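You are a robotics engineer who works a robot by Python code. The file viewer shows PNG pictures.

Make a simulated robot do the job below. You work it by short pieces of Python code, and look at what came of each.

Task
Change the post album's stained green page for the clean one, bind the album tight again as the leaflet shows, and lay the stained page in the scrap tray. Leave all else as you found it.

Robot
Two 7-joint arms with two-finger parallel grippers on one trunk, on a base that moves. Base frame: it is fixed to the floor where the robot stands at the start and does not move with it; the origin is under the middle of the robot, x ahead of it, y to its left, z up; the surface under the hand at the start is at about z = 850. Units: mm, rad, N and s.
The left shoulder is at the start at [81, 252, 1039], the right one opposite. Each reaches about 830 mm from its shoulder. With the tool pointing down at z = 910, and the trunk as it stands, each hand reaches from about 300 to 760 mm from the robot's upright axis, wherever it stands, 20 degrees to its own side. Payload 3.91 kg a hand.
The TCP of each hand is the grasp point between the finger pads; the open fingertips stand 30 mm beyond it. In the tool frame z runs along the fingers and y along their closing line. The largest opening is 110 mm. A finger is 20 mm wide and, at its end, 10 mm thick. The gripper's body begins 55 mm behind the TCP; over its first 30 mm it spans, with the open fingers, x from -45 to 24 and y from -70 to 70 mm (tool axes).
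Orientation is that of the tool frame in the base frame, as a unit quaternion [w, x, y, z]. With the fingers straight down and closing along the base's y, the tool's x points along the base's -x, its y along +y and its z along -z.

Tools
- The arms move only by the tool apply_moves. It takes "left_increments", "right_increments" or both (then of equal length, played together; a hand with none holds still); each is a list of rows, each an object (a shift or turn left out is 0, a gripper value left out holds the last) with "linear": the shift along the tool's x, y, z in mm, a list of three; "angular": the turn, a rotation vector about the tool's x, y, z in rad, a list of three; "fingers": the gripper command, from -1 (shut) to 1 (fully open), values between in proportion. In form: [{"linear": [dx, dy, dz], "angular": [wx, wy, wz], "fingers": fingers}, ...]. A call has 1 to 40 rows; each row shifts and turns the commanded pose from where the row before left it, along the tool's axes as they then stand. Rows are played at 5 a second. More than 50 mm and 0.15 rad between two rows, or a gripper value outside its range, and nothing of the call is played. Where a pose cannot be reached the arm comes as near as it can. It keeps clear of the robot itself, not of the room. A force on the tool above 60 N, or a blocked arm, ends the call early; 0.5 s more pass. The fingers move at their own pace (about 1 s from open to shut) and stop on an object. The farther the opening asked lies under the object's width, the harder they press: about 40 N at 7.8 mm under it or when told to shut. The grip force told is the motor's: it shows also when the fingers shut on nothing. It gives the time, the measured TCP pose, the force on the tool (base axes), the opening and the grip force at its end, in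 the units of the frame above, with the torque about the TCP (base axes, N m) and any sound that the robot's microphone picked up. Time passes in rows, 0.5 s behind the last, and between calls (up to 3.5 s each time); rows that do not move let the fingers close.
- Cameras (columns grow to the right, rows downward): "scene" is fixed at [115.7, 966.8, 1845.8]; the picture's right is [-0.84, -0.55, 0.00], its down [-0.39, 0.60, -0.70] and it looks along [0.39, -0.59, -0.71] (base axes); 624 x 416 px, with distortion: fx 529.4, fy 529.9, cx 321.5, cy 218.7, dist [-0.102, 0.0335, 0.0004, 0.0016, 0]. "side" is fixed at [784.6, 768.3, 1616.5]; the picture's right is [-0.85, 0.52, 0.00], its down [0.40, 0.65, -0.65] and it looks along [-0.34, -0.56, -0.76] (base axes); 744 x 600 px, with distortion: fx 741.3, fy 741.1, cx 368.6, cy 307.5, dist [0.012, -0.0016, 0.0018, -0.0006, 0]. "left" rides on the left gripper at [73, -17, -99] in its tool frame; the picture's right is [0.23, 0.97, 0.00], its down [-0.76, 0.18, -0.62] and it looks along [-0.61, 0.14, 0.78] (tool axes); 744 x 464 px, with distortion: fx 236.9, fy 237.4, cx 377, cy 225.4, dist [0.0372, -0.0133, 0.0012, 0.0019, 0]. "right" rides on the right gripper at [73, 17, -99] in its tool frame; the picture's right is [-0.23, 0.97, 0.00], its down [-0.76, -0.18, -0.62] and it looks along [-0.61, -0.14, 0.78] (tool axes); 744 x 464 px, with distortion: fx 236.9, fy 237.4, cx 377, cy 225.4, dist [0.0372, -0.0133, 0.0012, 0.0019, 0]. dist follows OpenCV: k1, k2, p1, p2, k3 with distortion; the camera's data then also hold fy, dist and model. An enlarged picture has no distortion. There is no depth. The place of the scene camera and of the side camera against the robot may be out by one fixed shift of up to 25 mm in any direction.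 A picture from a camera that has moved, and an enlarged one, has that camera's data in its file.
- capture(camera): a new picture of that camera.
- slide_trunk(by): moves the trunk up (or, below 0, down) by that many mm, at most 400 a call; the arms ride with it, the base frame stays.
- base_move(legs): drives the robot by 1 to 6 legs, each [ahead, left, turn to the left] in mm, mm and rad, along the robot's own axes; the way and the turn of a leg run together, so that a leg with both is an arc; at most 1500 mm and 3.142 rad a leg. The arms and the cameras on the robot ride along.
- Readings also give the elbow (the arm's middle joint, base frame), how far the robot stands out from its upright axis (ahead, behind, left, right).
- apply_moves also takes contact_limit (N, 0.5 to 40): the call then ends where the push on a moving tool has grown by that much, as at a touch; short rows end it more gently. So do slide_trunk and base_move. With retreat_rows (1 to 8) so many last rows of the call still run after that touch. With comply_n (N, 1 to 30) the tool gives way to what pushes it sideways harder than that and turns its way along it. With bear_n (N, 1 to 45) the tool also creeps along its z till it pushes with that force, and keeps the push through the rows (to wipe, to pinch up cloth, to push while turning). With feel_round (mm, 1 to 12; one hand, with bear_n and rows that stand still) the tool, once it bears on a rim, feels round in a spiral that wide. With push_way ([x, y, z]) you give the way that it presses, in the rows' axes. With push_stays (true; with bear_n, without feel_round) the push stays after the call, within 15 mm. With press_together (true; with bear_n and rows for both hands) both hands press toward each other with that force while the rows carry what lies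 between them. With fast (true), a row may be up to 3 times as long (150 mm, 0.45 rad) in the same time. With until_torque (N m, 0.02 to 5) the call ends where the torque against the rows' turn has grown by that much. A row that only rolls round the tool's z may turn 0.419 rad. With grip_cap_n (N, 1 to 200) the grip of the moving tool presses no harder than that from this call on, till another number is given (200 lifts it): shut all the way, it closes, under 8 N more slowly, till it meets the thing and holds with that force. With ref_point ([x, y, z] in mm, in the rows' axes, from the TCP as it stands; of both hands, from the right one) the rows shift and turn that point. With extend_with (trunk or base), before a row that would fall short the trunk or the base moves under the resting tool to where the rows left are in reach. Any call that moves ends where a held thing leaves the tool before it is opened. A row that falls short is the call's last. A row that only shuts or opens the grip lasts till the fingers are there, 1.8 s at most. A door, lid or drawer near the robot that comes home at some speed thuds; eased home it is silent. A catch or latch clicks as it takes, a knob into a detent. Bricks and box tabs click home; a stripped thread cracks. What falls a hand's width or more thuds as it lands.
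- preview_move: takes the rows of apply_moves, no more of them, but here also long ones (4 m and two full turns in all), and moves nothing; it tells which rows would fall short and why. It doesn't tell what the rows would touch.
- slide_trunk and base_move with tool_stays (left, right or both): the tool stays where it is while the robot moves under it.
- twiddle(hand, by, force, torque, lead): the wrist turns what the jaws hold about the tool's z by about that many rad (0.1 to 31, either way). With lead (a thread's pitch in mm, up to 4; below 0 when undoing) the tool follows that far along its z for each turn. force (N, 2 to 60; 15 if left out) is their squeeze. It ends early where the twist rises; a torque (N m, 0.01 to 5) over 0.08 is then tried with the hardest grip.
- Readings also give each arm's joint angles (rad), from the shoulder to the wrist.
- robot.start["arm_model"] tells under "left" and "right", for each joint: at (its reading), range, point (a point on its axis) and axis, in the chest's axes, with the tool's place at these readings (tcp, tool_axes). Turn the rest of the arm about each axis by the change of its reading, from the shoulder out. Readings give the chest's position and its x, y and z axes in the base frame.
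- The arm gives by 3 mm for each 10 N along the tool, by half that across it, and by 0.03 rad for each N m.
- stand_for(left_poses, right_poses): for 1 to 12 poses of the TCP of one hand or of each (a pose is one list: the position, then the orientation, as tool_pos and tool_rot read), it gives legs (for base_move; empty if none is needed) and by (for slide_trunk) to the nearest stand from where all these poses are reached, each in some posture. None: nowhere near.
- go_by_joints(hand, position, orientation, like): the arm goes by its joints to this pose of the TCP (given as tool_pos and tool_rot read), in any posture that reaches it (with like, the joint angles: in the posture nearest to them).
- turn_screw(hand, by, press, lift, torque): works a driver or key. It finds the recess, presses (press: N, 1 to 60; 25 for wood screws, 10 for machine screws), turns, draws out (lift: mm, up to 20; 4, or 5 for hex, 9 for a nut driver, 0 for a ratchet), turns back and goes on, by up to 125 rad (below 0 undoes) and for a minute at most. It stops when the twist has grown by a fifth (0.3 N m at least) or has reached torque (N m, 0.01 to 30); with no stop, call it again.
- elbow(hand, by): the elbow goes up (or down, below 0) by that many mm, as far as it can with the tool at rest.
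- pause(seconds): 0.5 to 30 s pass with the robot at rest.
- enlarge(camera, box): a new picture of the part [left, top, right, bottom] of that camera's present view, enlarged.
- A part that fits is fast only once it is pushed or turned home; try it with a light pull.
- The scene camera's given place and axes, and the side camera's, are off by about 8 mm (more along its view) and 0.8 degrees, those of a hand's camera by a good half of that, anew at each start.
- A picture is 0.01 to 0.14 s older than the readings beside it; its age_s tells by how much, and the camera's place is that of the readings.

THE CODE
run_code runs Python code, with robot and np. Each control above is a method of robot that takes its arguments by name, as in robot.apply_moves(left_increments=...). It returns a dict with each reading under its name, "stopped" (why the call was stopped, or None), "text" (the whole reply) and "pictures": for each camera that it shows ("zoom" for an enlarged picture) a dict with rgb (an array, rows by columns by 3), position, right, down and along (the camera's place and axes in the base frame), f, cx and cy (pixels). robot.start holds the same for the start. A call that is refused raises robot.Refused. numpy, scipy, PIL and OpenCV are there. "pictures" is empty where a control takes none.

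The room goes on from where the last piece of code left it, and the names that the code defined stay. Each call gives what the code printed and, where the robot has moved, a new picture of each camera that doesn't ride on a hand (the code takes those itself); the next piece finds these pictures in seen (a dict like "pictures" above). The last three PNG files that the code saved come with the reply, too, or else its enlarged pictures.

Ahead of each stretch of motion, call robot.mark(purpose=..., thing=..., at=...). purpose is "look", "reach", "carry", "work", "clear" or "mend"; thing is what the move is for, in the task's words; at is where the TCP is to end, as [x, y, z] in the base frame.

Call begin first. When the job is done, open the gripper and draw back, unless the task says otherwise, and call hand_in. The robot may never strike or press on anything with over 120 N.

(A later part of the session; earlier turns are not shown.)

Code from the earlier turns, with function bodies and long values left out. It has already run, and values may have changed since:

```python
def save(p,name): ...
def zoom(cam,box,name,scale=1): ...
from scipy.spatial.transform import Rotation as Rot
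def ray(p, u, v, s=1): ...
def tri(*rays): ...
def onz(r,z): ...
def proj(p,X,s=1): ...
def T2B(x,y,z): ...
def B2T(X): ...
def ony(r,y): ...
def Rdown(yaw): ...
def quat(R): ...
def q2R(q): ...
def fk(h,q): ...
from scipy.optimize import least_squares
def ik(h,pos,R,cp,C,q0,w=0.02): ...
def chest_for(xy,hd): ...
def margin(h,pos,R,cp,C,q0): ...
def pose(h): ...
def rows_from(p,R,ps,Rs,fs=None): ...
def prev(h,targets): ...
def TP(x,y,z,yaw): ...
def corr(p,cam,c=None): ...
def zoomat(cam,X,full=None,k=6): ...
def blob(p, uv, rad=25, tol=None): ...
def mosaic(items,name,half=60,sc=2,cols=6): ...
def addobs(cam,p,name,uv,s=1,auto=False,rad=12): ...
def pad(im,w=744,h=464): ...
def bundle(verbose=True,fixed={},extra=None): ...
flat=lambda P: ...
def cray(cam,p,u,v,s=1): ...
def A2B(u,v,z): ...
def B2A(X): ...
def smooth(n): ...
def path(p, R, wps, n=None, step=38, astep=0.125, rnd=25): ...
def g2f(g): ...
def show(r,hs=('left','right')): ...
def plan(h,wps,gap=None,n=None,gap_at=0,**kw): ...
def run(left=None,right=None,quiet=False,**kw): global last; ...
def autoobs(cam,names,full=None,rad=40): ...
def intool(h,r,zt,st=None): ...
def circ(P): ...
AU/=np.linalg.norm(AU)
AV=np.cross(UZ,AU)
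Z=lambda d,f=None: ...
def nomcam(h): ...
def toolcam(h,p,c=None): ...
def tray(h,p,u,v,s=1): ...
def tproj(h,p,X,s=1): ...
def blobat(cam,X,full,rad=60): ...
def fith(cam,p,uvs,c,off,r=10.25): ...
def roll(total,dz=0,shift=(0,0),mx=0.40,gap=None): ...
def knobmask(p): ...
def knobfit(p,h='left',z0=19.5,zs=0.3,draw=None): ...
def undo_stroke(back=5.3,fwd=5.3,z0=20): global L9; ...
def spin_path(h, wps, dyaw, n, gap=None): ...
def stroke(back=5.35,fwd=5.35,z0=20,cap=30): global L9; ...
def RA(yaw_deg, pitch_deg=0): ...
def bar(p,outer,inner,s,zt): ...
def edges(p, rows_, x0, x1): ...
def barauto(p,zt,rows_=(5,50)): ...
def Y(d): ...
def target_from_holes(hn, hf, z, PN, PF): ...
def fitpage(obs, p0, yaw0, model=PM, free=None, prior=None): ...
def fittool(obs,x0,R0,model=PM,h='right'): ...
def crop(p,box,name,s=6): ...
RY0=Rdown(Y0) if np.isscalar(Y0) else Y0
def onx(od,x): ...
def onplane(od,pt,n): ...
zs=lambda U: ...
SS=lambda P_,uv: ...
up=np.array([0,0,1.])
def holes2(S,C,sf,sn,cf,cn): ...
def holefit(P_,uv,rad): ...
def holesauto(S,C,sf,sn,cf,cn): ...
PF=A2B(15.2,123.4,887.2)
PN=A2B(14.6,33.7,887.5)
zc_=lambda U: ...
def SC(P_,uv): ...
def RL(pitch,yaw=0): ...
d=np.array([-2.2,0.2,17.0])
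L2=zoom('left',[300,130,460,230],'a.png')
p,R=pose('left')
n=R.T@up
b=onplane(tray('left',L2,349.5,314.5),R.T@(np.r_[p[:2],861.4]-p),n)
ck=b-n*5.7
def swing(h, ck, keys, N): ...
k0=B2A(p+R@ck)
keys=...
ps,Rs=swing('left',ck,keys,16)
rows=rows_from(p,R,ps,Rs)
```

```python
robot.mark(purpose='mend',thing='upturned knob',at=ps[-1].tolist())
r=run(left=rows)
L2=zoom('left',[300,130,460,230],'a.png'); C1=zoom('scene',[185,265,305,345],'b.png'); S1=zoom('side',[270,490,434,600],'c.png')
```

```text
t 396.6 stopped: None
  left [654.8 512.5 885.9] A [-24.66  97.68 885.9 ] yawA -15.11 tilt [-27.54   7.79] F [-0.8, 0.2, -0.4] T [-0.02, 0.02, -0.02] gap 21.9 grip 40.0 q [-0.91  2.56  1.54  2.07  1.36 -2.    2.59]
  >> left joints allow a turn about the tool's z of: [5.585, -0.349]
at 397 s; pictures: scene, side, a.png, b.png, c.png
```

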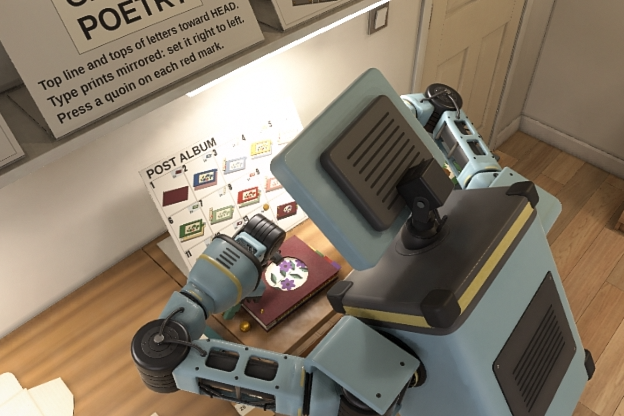

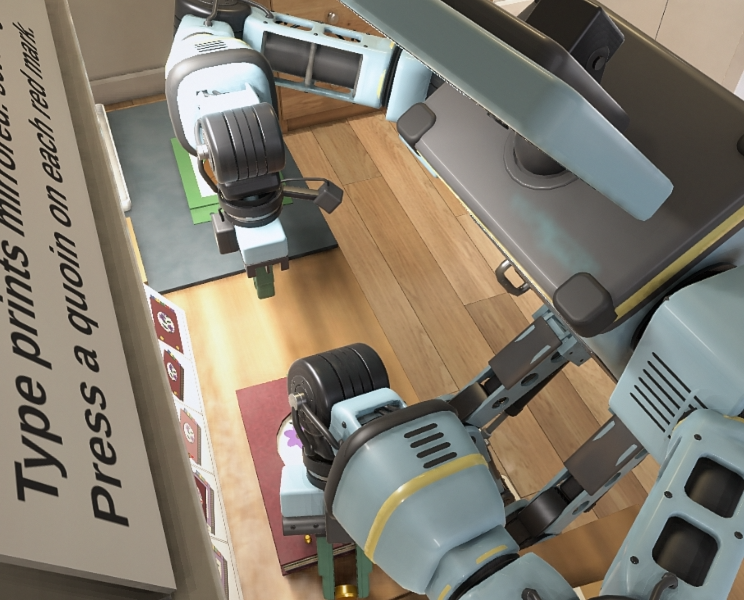

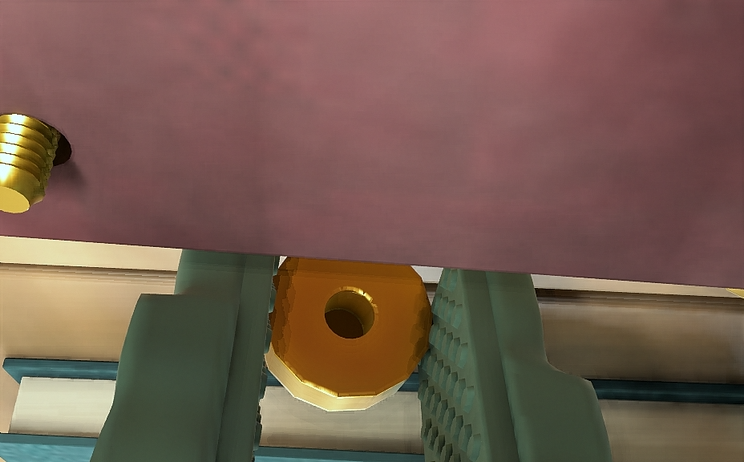

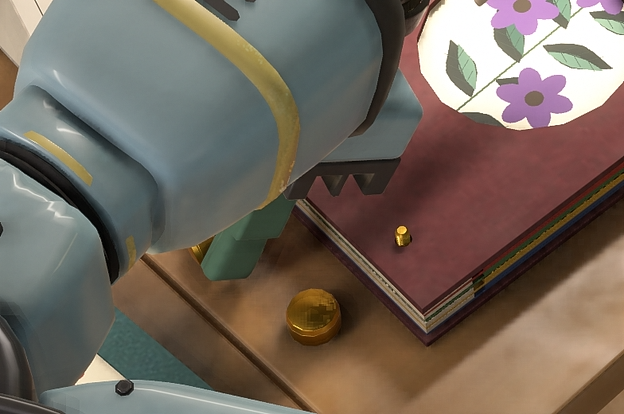

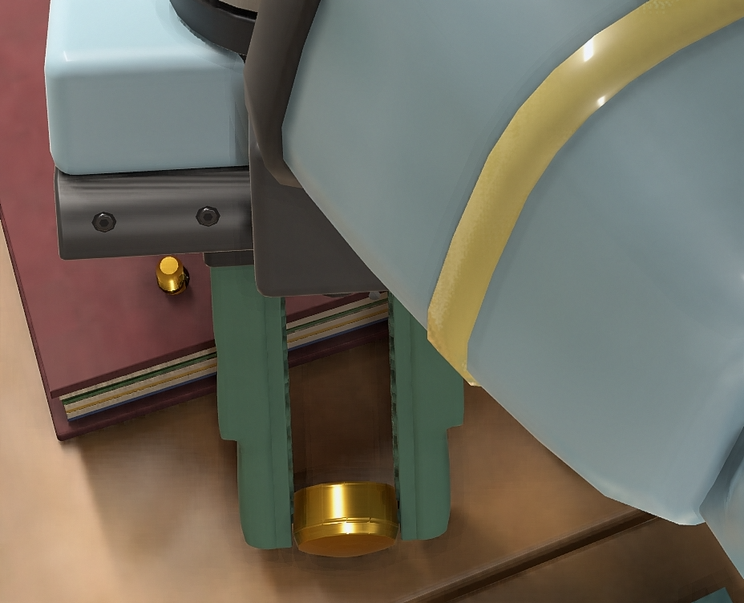

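```python
p,R=pose('left'); dn=R.T@(-up)
r=run(left=[{'linear':(dn*d).tolist()} for d in (1.5,1.2,1.0,0.8,0.8,0.8,0.8)],contact_limit=2)
if r['stopped']:
    r=run(left=[{'fingers':g2f(30)},{}])
L2=zoom('left',[300,130,460,230],'a.png'); S1=zoom('side',[300,540,400,600],'c.png')
```

```text
t 398.2 stopped: stopped in row 6 (left hand): the force on the tool changed by as much as was asked; the commanded pose now lies on the row's line, as far along as the tool got
  left [651.9 512.6 881.8] A [-24.12  94.83 881.8 ] yawA -15.27 tilt [-27.56   7.66] F [-0.2, 1.4, 0.5] T [-0.02, 0.01, 0.0] gap 21.9 grip 40.6 q [-0.94  2.56  1.55  2.07  1.33 -2.01  2.59]
  >> left joints allow a turn about the tool's z of: [5.585, -0.349]
  >> stopped in row 6 (left hand): the force on the tool changed by as much as was asked; the commanded pose now lies on the row's line, as far along as the tool got
t 399.0 stopped: None
  left [651.9 512.6 881.8] A [-24.12  94.83 881.8 ] yawA -15.27 tilt [-27.56   7.66] F [-0.6, -1.1, -0.4] T [0.0, 0.02, 0.0] gap 29.9 grip 0.0 q [-0.94  2.56  1.55  2.07  1.33 -2.01  2.59]
  >> left joints allow a turn about the tool's z of: [5.585, -0.349]
at 399 s; pictures: scene, side, a.png, c.png
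```

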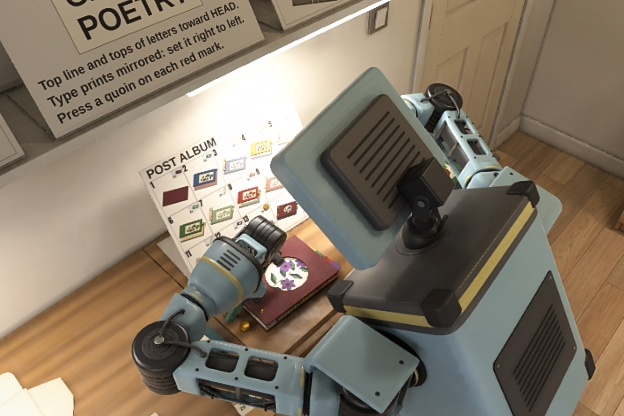

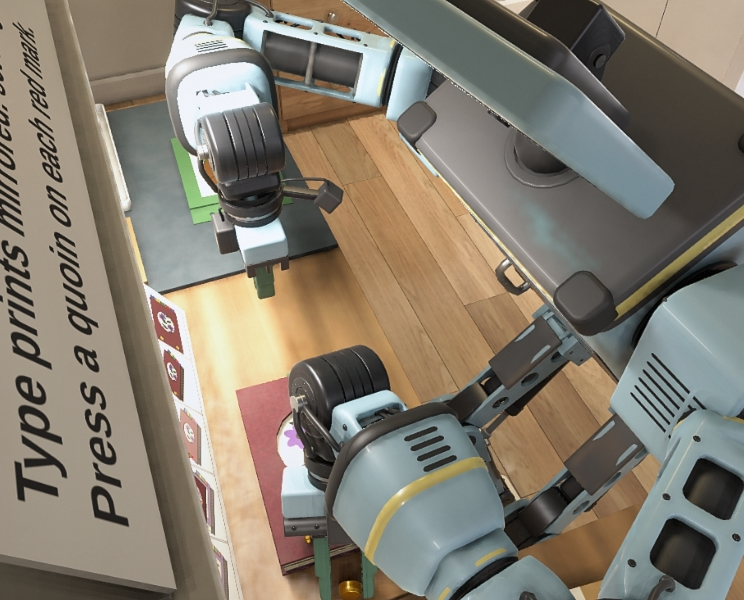

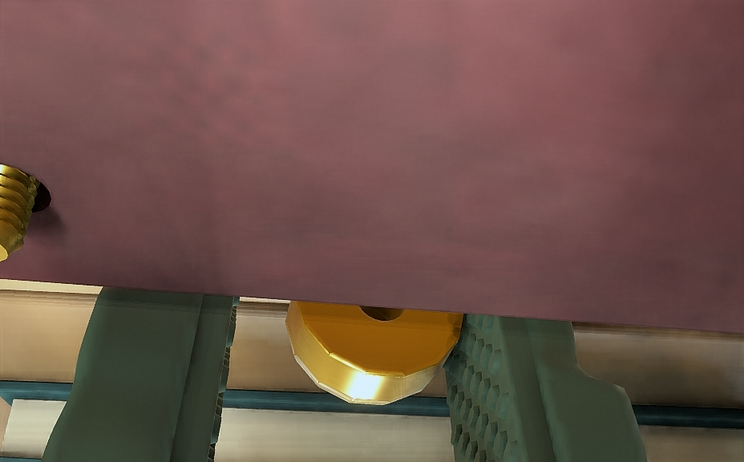

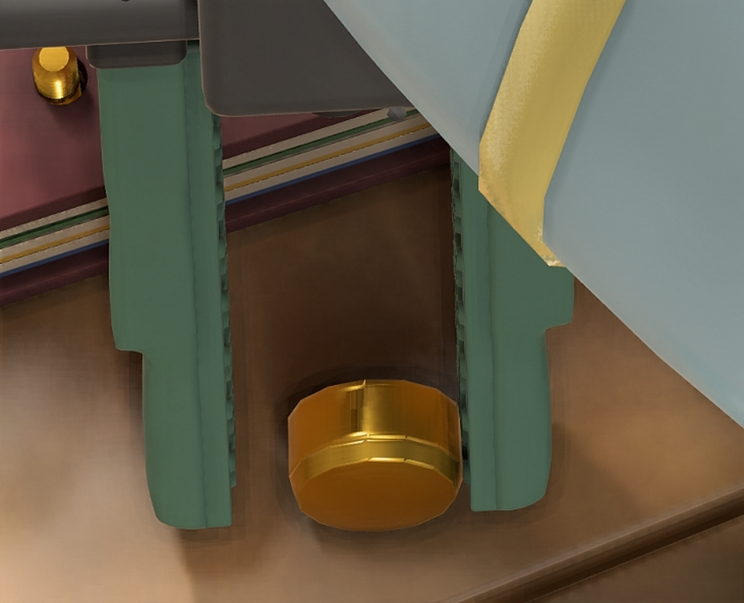

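```python
K2=onz(cray('side',S1,375.5,455),861); print(B2A(K2))
p,R=pose('left'); c_now=R.T@(K2-p); print(c_now)
ct2=np.array([2,0,28.]); N=14
t=np.arange(1,N+1)/N; a=0.18
e=np.where(t<a,t*t/(2*a*(1-a)),np.where(t>1-a,1-(1-t)**2/(2*a*(1-a)),(t-a/2)/(1-a)))
ps=[];Rs=[]
for x in e:
    Rr=RL(-30+78*x,-15); cc=c_now+(ct2-c_now)*min(1,x*1.5); lift=3.0*np.sin(np.pi*min(x*0.9+0.1*(x>0),1)*0.85)
    ps.append(K2-Rr@cc+up*lift); Rs.append(Rr)
print([round(float(min((a_+b_@np.array([sx,0,30]))[2] for sx in (-10,10))),1) for a_,b_ in zip(ps,Rs)])
rows=rows_from(p,R,ps,Rs); rows[0]['fingers']=g2f(35)
robot.mark(purpose='mend',thing='upturned knob',at=ps[-1].tolist())
r=run(left=rows)
L2=zoom('left',[300,130,460,230],'a.png'); C1=zoom('scene',[185,265,305,345],'b.png')
```

```text
[-39.44  96.73 861.  ]
[-2.86  2.26 25.65]
[852.0, 853.4, 855.5, 857.6, 859.6, 860.6, 859.7, 858.7, 857.4, 856.0, 854.5, 853.2, 852.4, 852.1]
t 402.1 stopped: None
  left [668.8 545.5 881.8] A [-59.94 104.05 881.8 ] yawA -14.93 tilt [ 41.25 -10.82] F [0.0, -0.1, -0.4] T [0.04, 0.0, 0.01] gap 34.9 grip 0.1 q [-0.9   2.12  1.38  1.69  2.44 -1.29  1.65]
  >> left joints allow a turn about the tool's z of: [4.712, -1.571]
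at 402 s; pictures: scene, side, a.png, b.png
```

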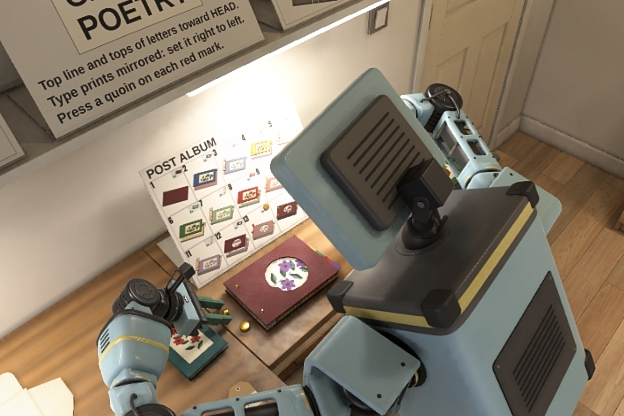

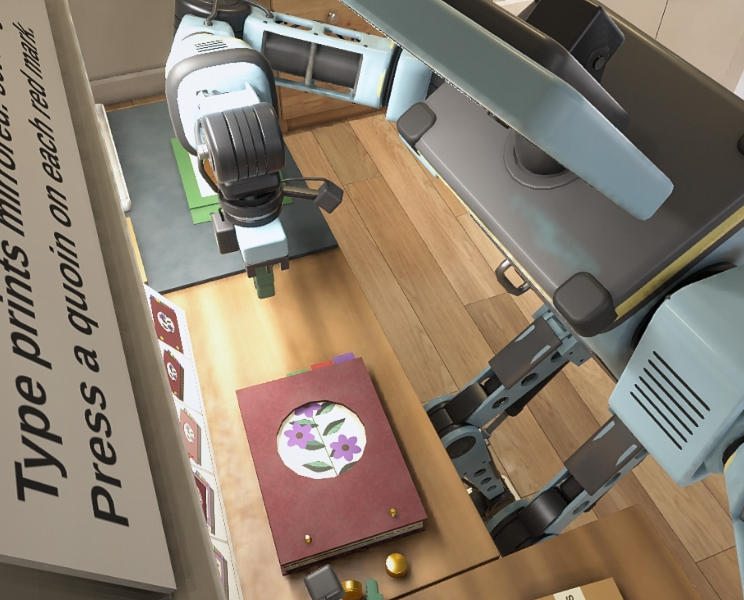

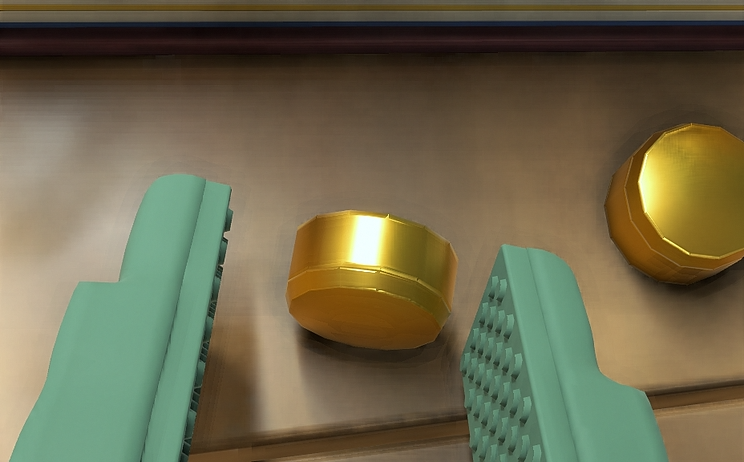

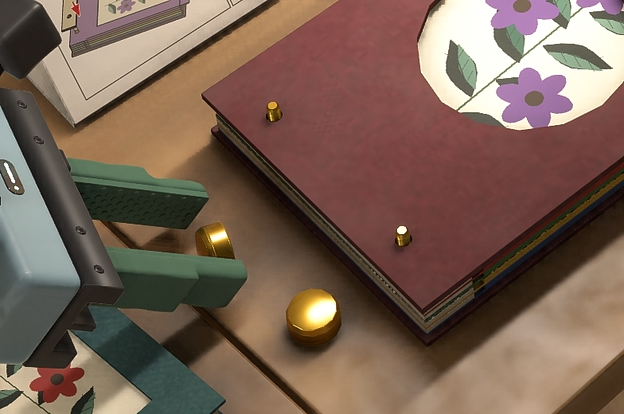

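```python
p,R=pose('left'); n=R.T@up
ck=onplane(tray('left',L2,372,277),R.T@(np.r_[p[:2],861]-p),n); print(ck,B2A(p+R@ck))
d=ck-np.array([2.5,0,28.]); print(d,(R@d)@up)
```

```text
[ 0.03  2.75 31.18] [-38.17  95.5  861.  ]
[-2.47  2.75  3.18] -3.961932426295637
at 402 s; pictures: none, as the robot has not moved
```

```python
r=run(left=[{'linear':[-0.6,1.4,1.9]},{'linear':[-0.4,0.9,1.3]}],contact_limit=3,quiet=True)
r=run(left=[{'fingers':g2f(26)},{'fingers':-1}])
L2=zoom('left',[300,130,460,230],'a.png'); C1=zoom('scene',[185,265,305,345],'b.png')
```

```text
t 404.0 stopped: None
  left [665.4 546.6 878.2] A [-60.26 100.49 878.2 ] yawA -14.67 tilt [ 41.32 -10.83] F [-0.2, 0.6, 0.6] T [0.01, 0.02, 0.0] gap 20.8 grip 40.4 q [-0.91  2.11  1.37  1.71  2.44 -1.28  1.64]
  >> left joints allow a turn about the tool's z of: [4.712, -1.571]
at 404 s; pictures: scene, side, a.png, b.png
```

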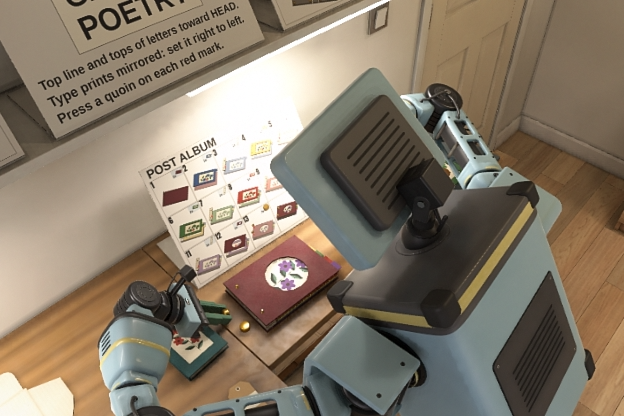

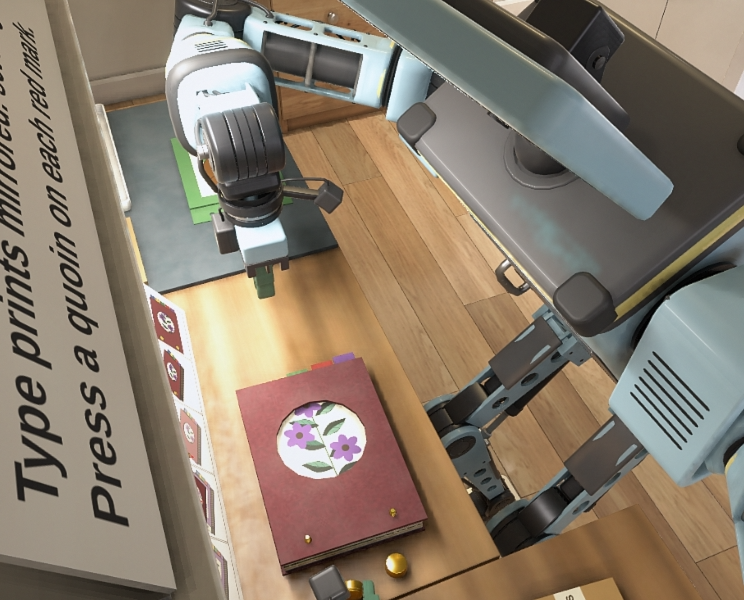

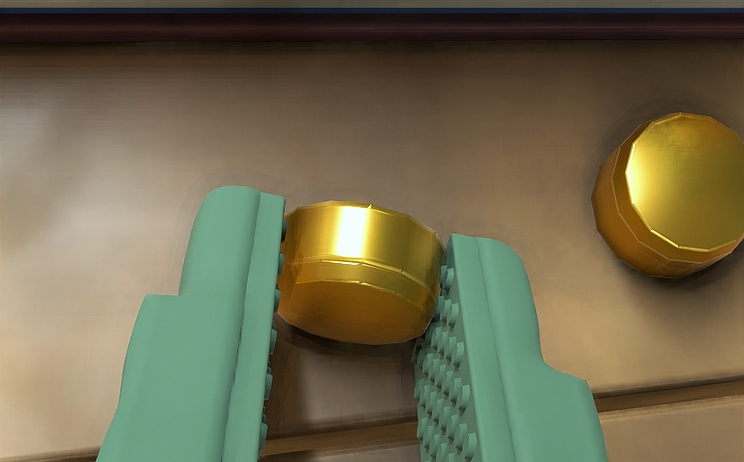

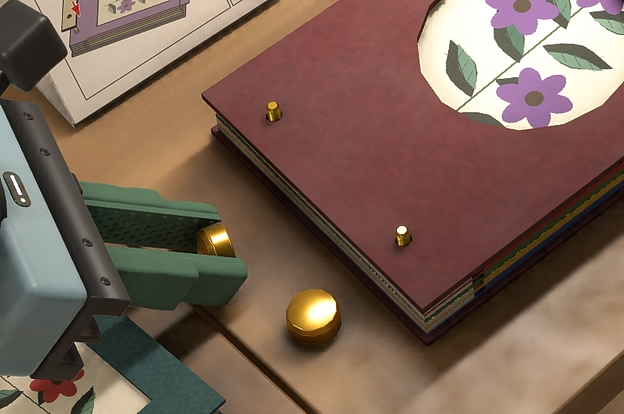

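```python
p,R=pose('left'); n=R.T@up
ck=onplane(tray('left',L2,361,270),R.T@(np.r_[p[:2],861]-p),n); k0=B2A(p+R@ck); print(ck,k0)
keys=[(0,k0,48,-14.7),(0.1,(-38,96,864.5),45,-15),(0.5,(-37,98,866),14,-15),(1,(-36,100,862),-27,-15)]
ps,Rs=swing('left',ck,keys,14)
rows=rows_from(p,R,ps,Rs); print(max(np.linalg.norm(x['angular']) for x in rows))
robot.mark(purpose='mend',thing='upturned knob',at=ps[-1].tolist())
r=run(left=rows)
if not r['stopped']:
    p,R=pose('left'); dn=R.T@(-up)
    r=run(left=[{'linear':(dn*d).tolist()} for d in (1.5,1.2,1.0,0.8,0.8,0.8,0.8)],contact_limit=2)
L2=zoom('left',[300,130,460,230],'a.png'); S1=zoom('side',[300,540,400,600],'c.png')
```

```text
[ 2.33  0.62 28.41] [-38.43  94.13 861.  ]
0.1246663751424522
t 407.3 stopped: None
  left [657.2 511.4 889. ] A [-24.12 100.26 889.  ] yawA -14.83 tilt [-25.08   7.1 ] F [0.7, 0.2, 0.0] T [-0.01, 0.0, 0.02] gap 20.8 grip 40.1 q [-0.72  2.56  1.35  2.06  1.48 -1.81  2.59]
  >> left joints allow a turn about the tool's z of: [5.585, -0.349]
t 409.1 stopped: stopped in row 7 (left hand): the force on the tool changed by as much as was asked; the commanded pose now lies on the row's line, as far along as the tool got
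  left [658.2 512.1 880.3] A [-25.02 101.08 880.3 ] yawA -14.87 tilt [-24.94   6.94] F [-0.2, 0.7, 0.5] T [0.02, 0.0, 0.02] gap 20.8 grip 39.9 q [-0.75  2.56  1.36  2.06  1.46 -1.81  2.6 ]
  >> left joints allow a turn about the tool's z of: [5.585, -0.349]
  >> stopped in row 7 (left hand): the force on the tool changed by as much as was asked; the commanded pose now lies on the row's line, as far along as the tool got
at 409 s; pictures: scene, side, a.png, c.png
```

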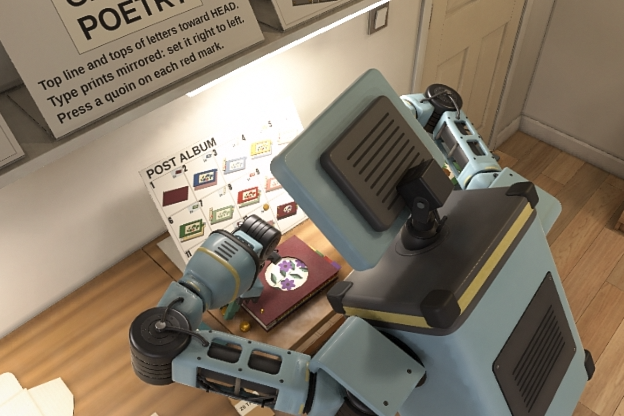

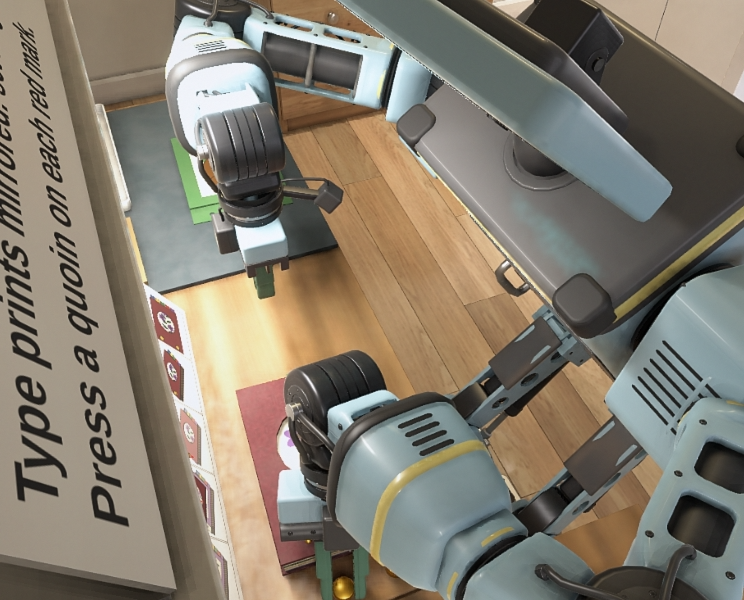

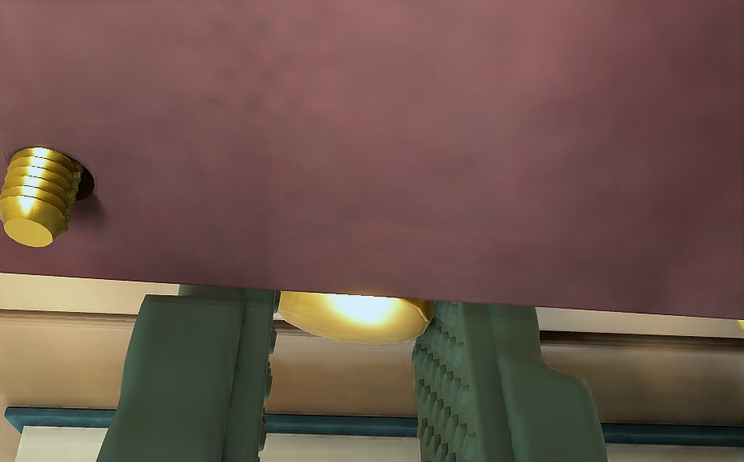

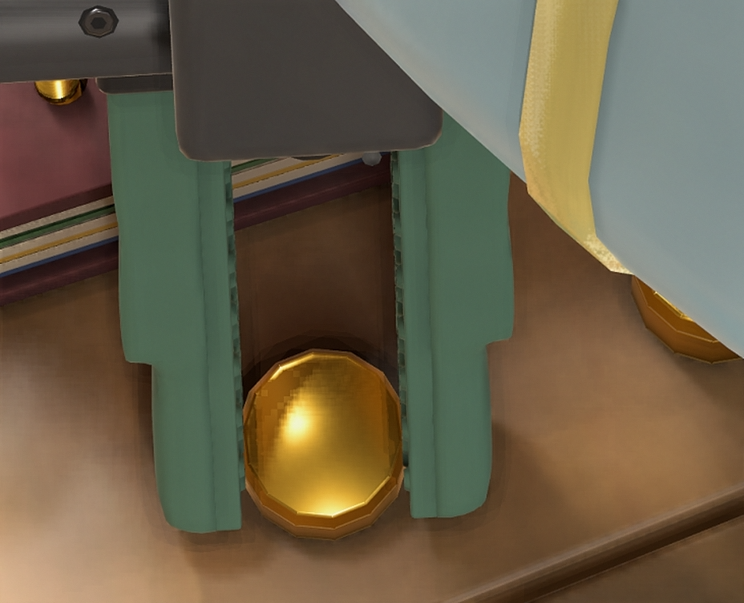

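```python
r=run(left=[{'fingers':g2f(31)}],quiet=True)
S1=zoom('side',[300,540,400,600],'c.png')
p,R=pose('left')
K3=onz(cray('side',S1,323,440),857); print(B2A(K3))
c_now=R.T@(K3-p); print(c_now)
```

```text
[-33.94 102.34 857.  ]
[ 2.63  1.16 24.78]
at 410 s; pictures: scene, side, c.png
```

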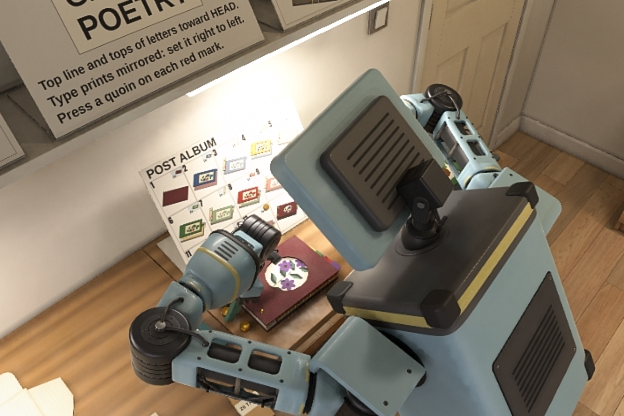

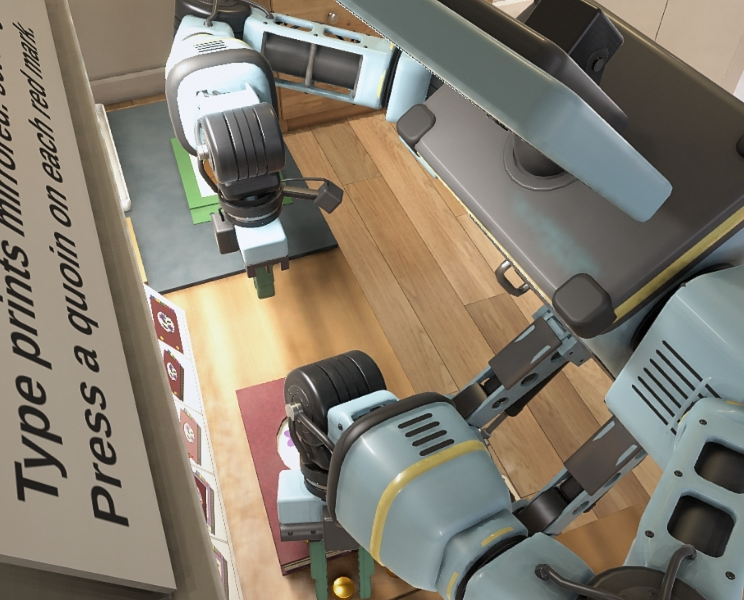

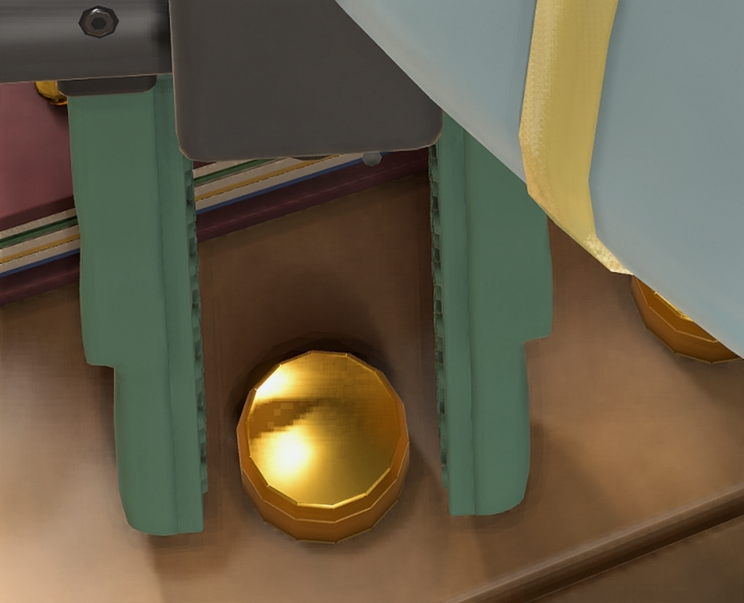

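```python
K3=onz(cray('side',S1,323,446),855); print(B2A(K3))
c_now=R.T@(K3-p); ct3=np.array([0,0,27.5]); N=6
e=np.array([0.08,0.28,0.52,0.75,0.93,1.0]); ps=[];Rs=[]
for x in e:
    Rr=RL(-27*(1-x),-15+13*x); cc=c_now+(ct3-c_now)*x
    ps.append(K3-Rr@cc+up*1.5*np.sin(np.pi*x)); Rs.append(Rr)
print([round(float(min((a_+b_@np.array([sx,0,30]))[2] for sx in (-10,10))),1) for a_,b_ in zip(ps,Rs)])
robot.mark(purpose='reach',thing='far knob',at=ps[-1].tolist())
r=run(left=rows_from(p,R,ps,Rs))
LK=zoom('left',[315,140,439,220],'a.png'); print(knobfit(LK,z0=21.5,zs=1.0,draw='b.png'))
```

```text
[-34.  102.4 855. ]
[849.5, 850.7, 851.8, 852.3, 852.4, 852.5]
t 411.7 stopped: None
  left [659.5 519.  884.5] A [-32.04 100.83 884.5 ] yawA -2.21 tilt [-0.29 -0.35] F [-0.8, -0.5, 0.3] T [0.02, -0.01, -0.03] gap 30.8 grip 0.1 q [-0.82  2.33  1.51  1.99  1.7  -1.58  2.56]
  >> left joints allow a turn about the tool's z of: [5.585, -0.349]
(array([ 0.44, -1.09, 23.69]), np.float64(0.7259723207374454))
at 412 s; pictures: scene, side, a.png, b.png
```

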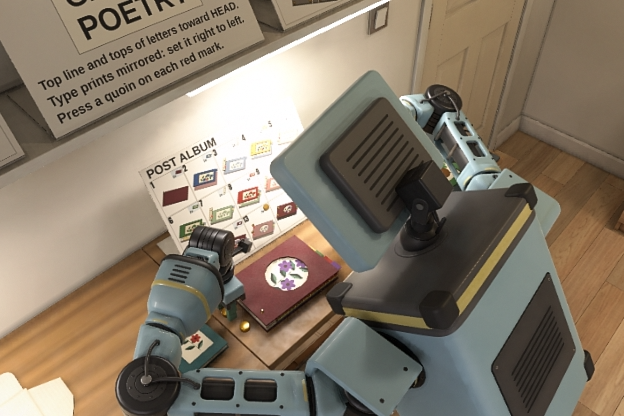

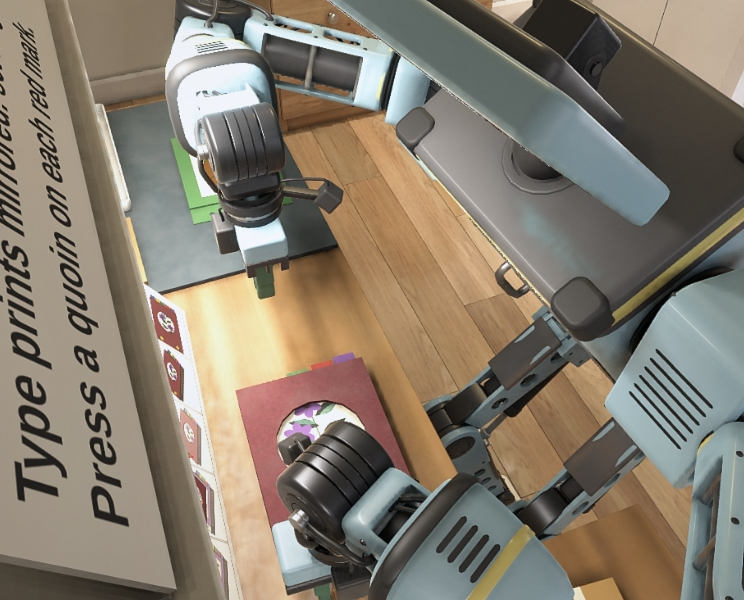

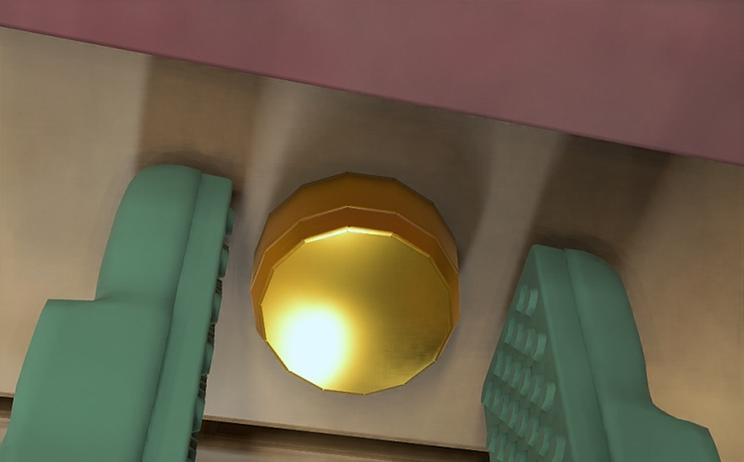

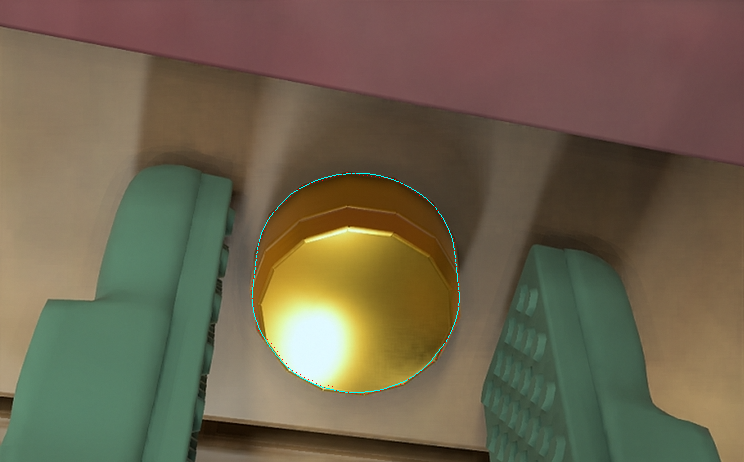

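```python
r=run(left=[{'linear':[0.3,-0.6,2.0]},{'linear':[0.1,-0.3,1.2]}],contact_limit=3)
LK=zoom('left',[315,140,439,220],'a.png'); kx,_=knobfit(LK,z0=20.5,zs=1.0,draw='b.png'); print(kx)
```

```text
t 412.4 stopped: None
  left [660.7 519.  881.3] A [-32.3 102.  881.3] yawA -2.21 tilt [-0.45 -0.37] F [-1.1, 0.5, -0.3] T [-0.02, -0.01, 0.0] gap 30.8 grip 0.0 q [-0.82  2.33  1.51  1.99  1.69 -1.58  2.57]
  >> left joints allow a turn about the tool's z of: [5.585, -0.349]
[-0.12 -1.35 20.9 ]
at 412 s; pictures: scene, side, a.png, b.png
```

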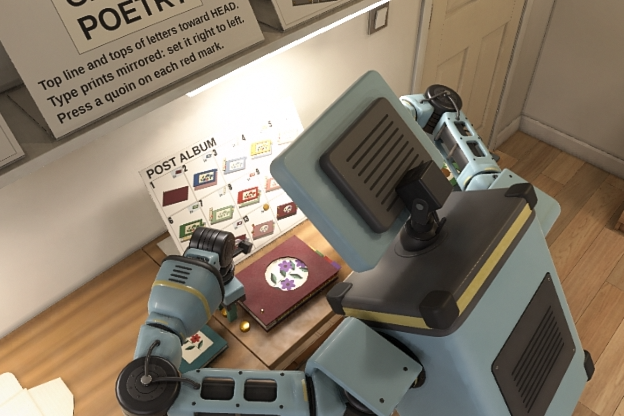

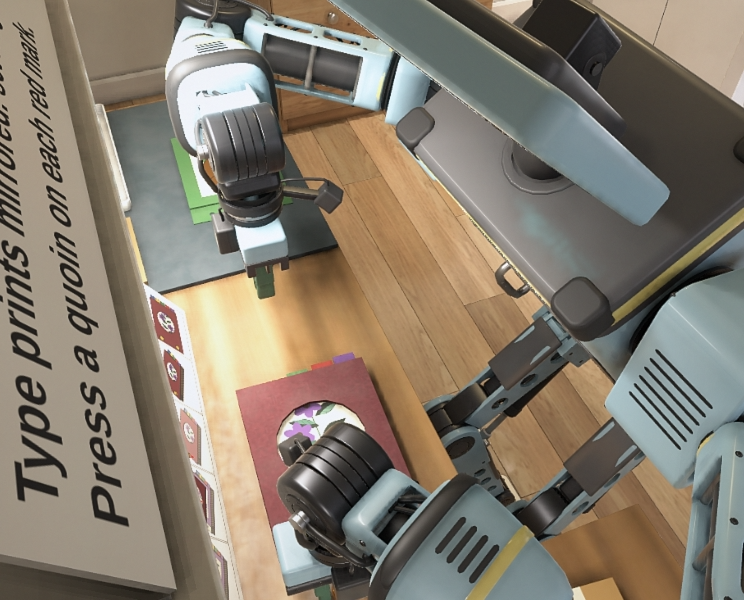

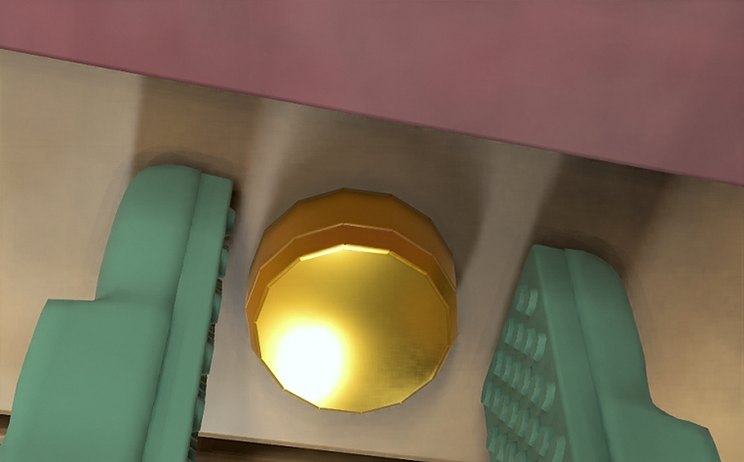

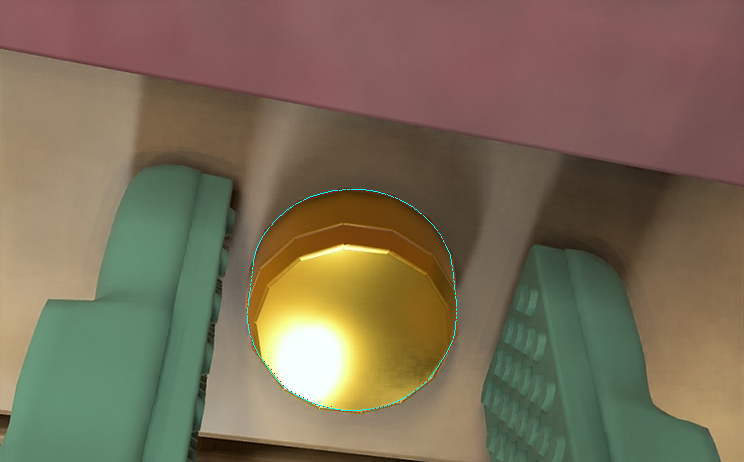

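```python
r=run(left=[{'linear':[0,-0.5,0.3],'fingers':g2f(25)},{'fingers':-1}],quiet=True)
print(r['left_finger_gap'],r['left_grip_force'])
LK=zoom('left',[315,140,439,220],'a.png'); kx,_=knobfit(LK,z0=20.5,zs=1.0,draw='b.png'); print(kx)
```

```text
21.7 40.0
[-0.34  0.1  21.02]
at 413 s; pictures: scene, side, a.png, b.png
```

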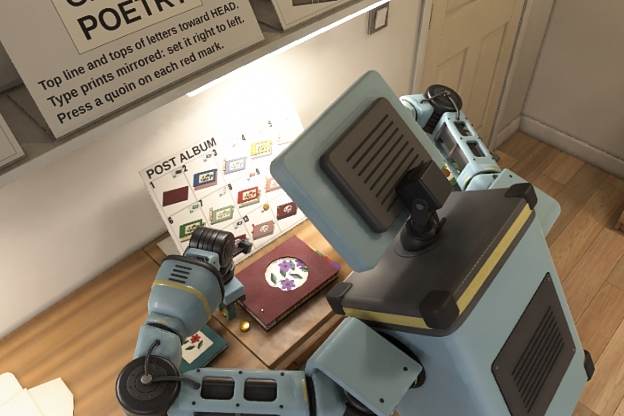

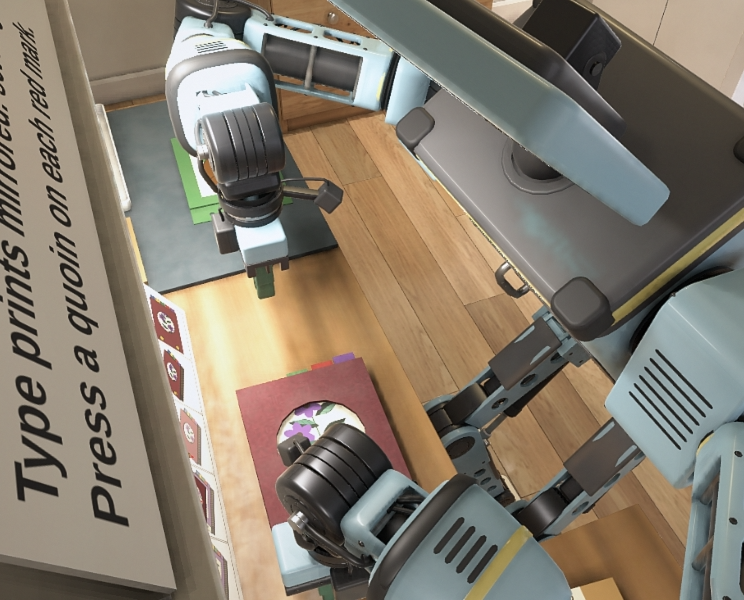

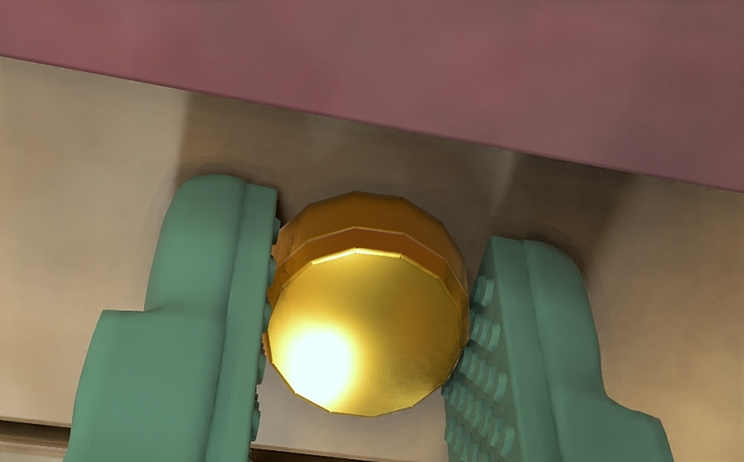

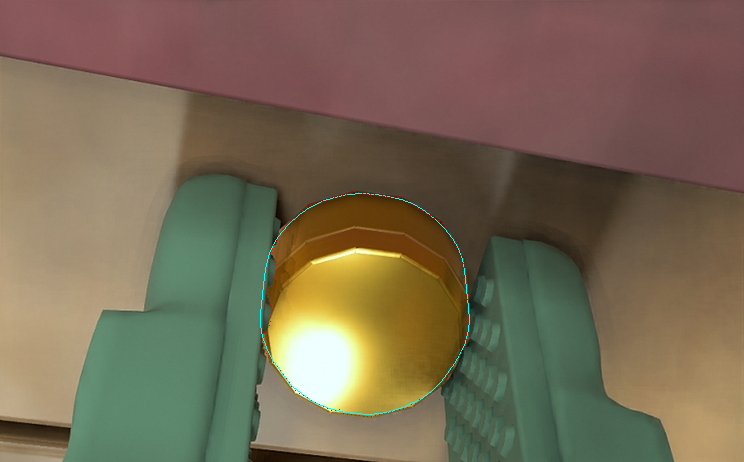

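```python
p,R=pose('left'); Rv=RL(0,-2)
tp=np.r_[PF[:2],922.5]-Rv@np.array([kx[0],kx[1],0])
N=8
rl=plan('left',[(p+up*32+AU*6,Rv),(tp-AU*18+up*1.5-AV*6,Rv),(tp,Rv)],n=N,rnd=8)
rr=plan('right',[(A2B(215,79,925),RY0),(A2B(198,77,916),RY0)],n=N)
print([np.round(x['linear'],0).tolist() for x in rl])
robot.mark(purpose='carry',thing='far knob',at=tp.tolist())
r=run(left=rl,right=rr)
LK=zoom('left',[315,140,439,220],'a.png'); L3=zoom('left',[270,130,560,260],'b.png'); L4=zoom('left',[440,150,564,228],'c.png')
```

```text
[[1.0, -0.0, -4.0], [2.0, -0.0, -11.0], [3.0, -0.0, -13.0], [7.0, -4.0, -8.0], [10.0, -7.0, -5.0], [11.0, -6.0, -3.0], [10.0, -4.0, 1.0], [4.0, -1.0, 0.0]]
t 415.5 stopped: None
  left [670.1 469.  921.1] A [ 14.39 122.2  921.1 ] yawA -1.63 tilt [0.38 0.28] F [-0.6, -0.8, -0.4] T [0.0, -0.01, 0.02] gap 21.7 grip 39.9 q [-0.78  2.49  1.53  1.88  1.75 -1.6   2.62]
  right [585.2 300.4 915. ] A [197.57  76.59 915.  ] yawA -90.11 tilt [0.32 0.27] F [0.0, -0.1, -0.3] T [0.0, 0.0, 0.0] gap 5.8 grip 0.1 q [ 2.29  0.33 -1.52  1.94  1.73 -1.62  1.77]
  >> left joints allow a turn about the tool's z of: [5.585, -0.349]
  >> right joints allow a turn about the tool's z of: [1.222, -4.712]
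at 415 s; pictures: scene, side, a.png, b.png, c.png
```

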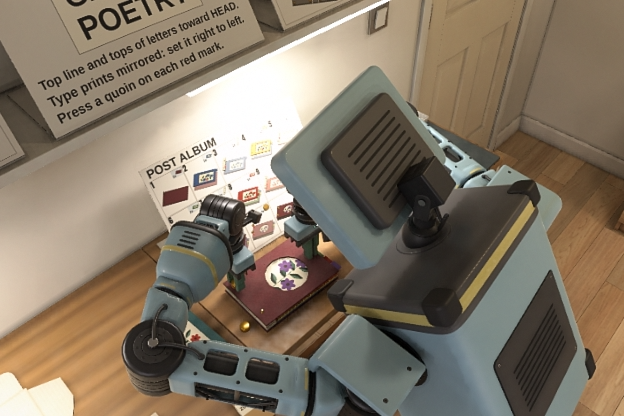

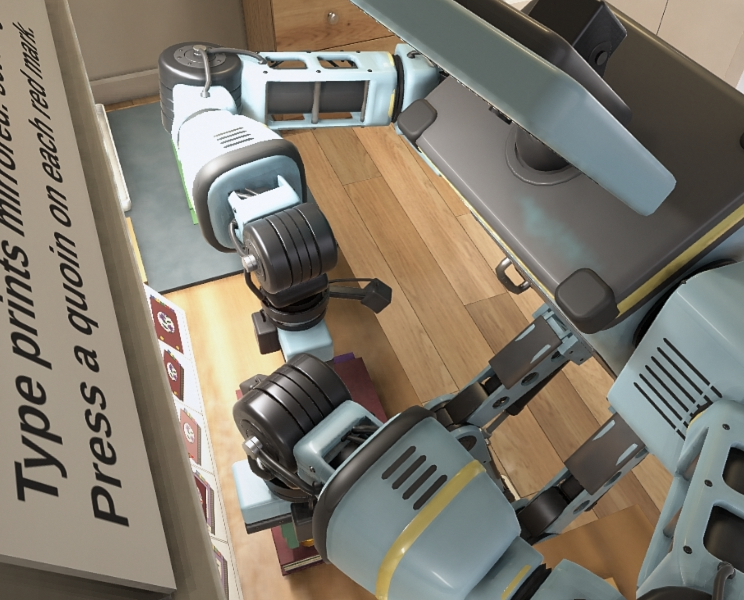

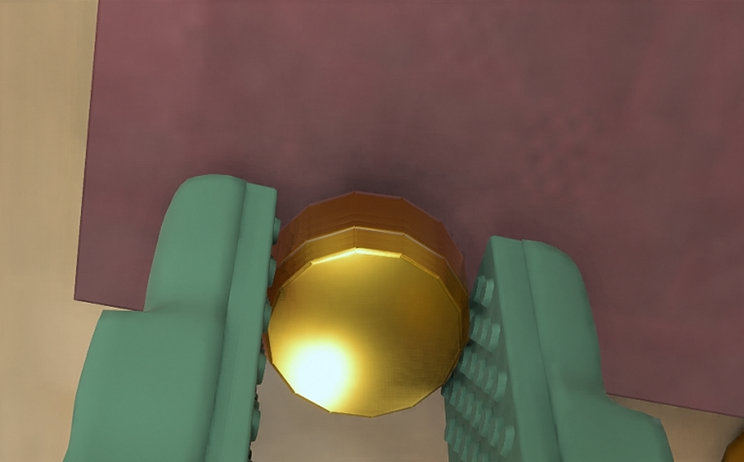

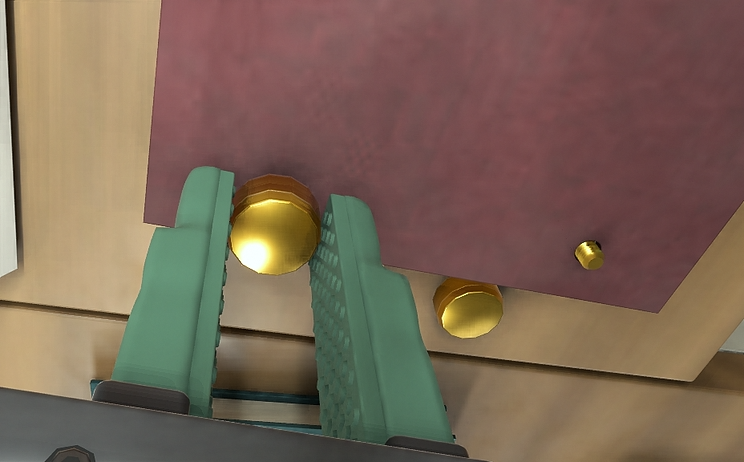

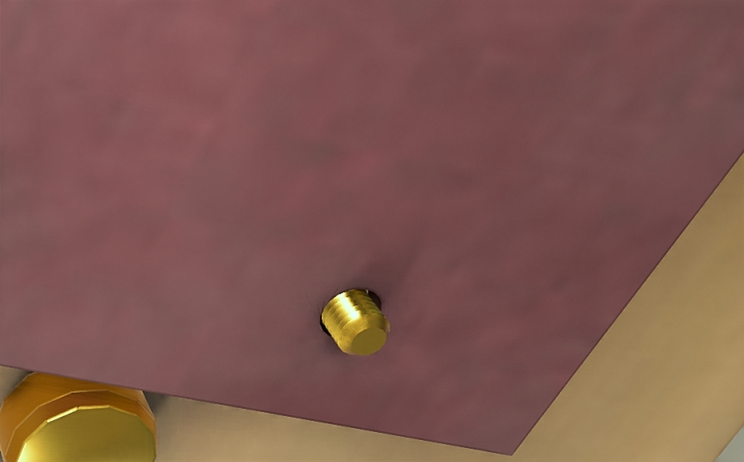

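```python
def albumfit(obs,h='left'):
    # obs: (pic,uv,world point); solves tool position and yaw, tilt from the reading
    p,R=pose(h); rays=[(tray(h,P_,*uv),W) for P_,uv,W in obs]
    def f(x):
        Rr=Rot.from_rotvec([0,0,x[3]]).as_matrix()@R
        return np.concatenate([np.cross(Rr.T@(W-x[:3])-o,d) for (o,d),W in rays])
    s=least_squares(f,np.r_[p,0]); Rr=Rot.from_rotvec([0,0,s.x[3]]).as_matrix()@R
    print('err',np.linalg.norm(s.fun.reshape(-1,3),axis=1).round(2),'tcp',B2A(s.x[:3]),'dyaw',np.degrees(s.x[3]).round(2))
    return s.x[:3],Rr
CF=A2B(-0.7,154.85,879.7); CN=A2B(-1.15,1.55,879.5)
pe,Re=albumfit([(LK,(74,299),CF),(L4,(511,455),CN),(L4,(369,341),PN)])
print('far post in tool',Re.T@(PF-pe),'knob',kx)
C1=zoom('scene',[205,250,305,330],'a.png'); R50=zoom('right',[560,150,744,290],'b.png')
```

```text
err [0.12 0.67 0.77] tcp [ 14.16 121.73 921.78] dyaw -0.3
far post in tool [ 0.76 -1.53 34.59] knob [-0.34  0.1  21.02]
at 415 s; pictures: a.png, b.png
```

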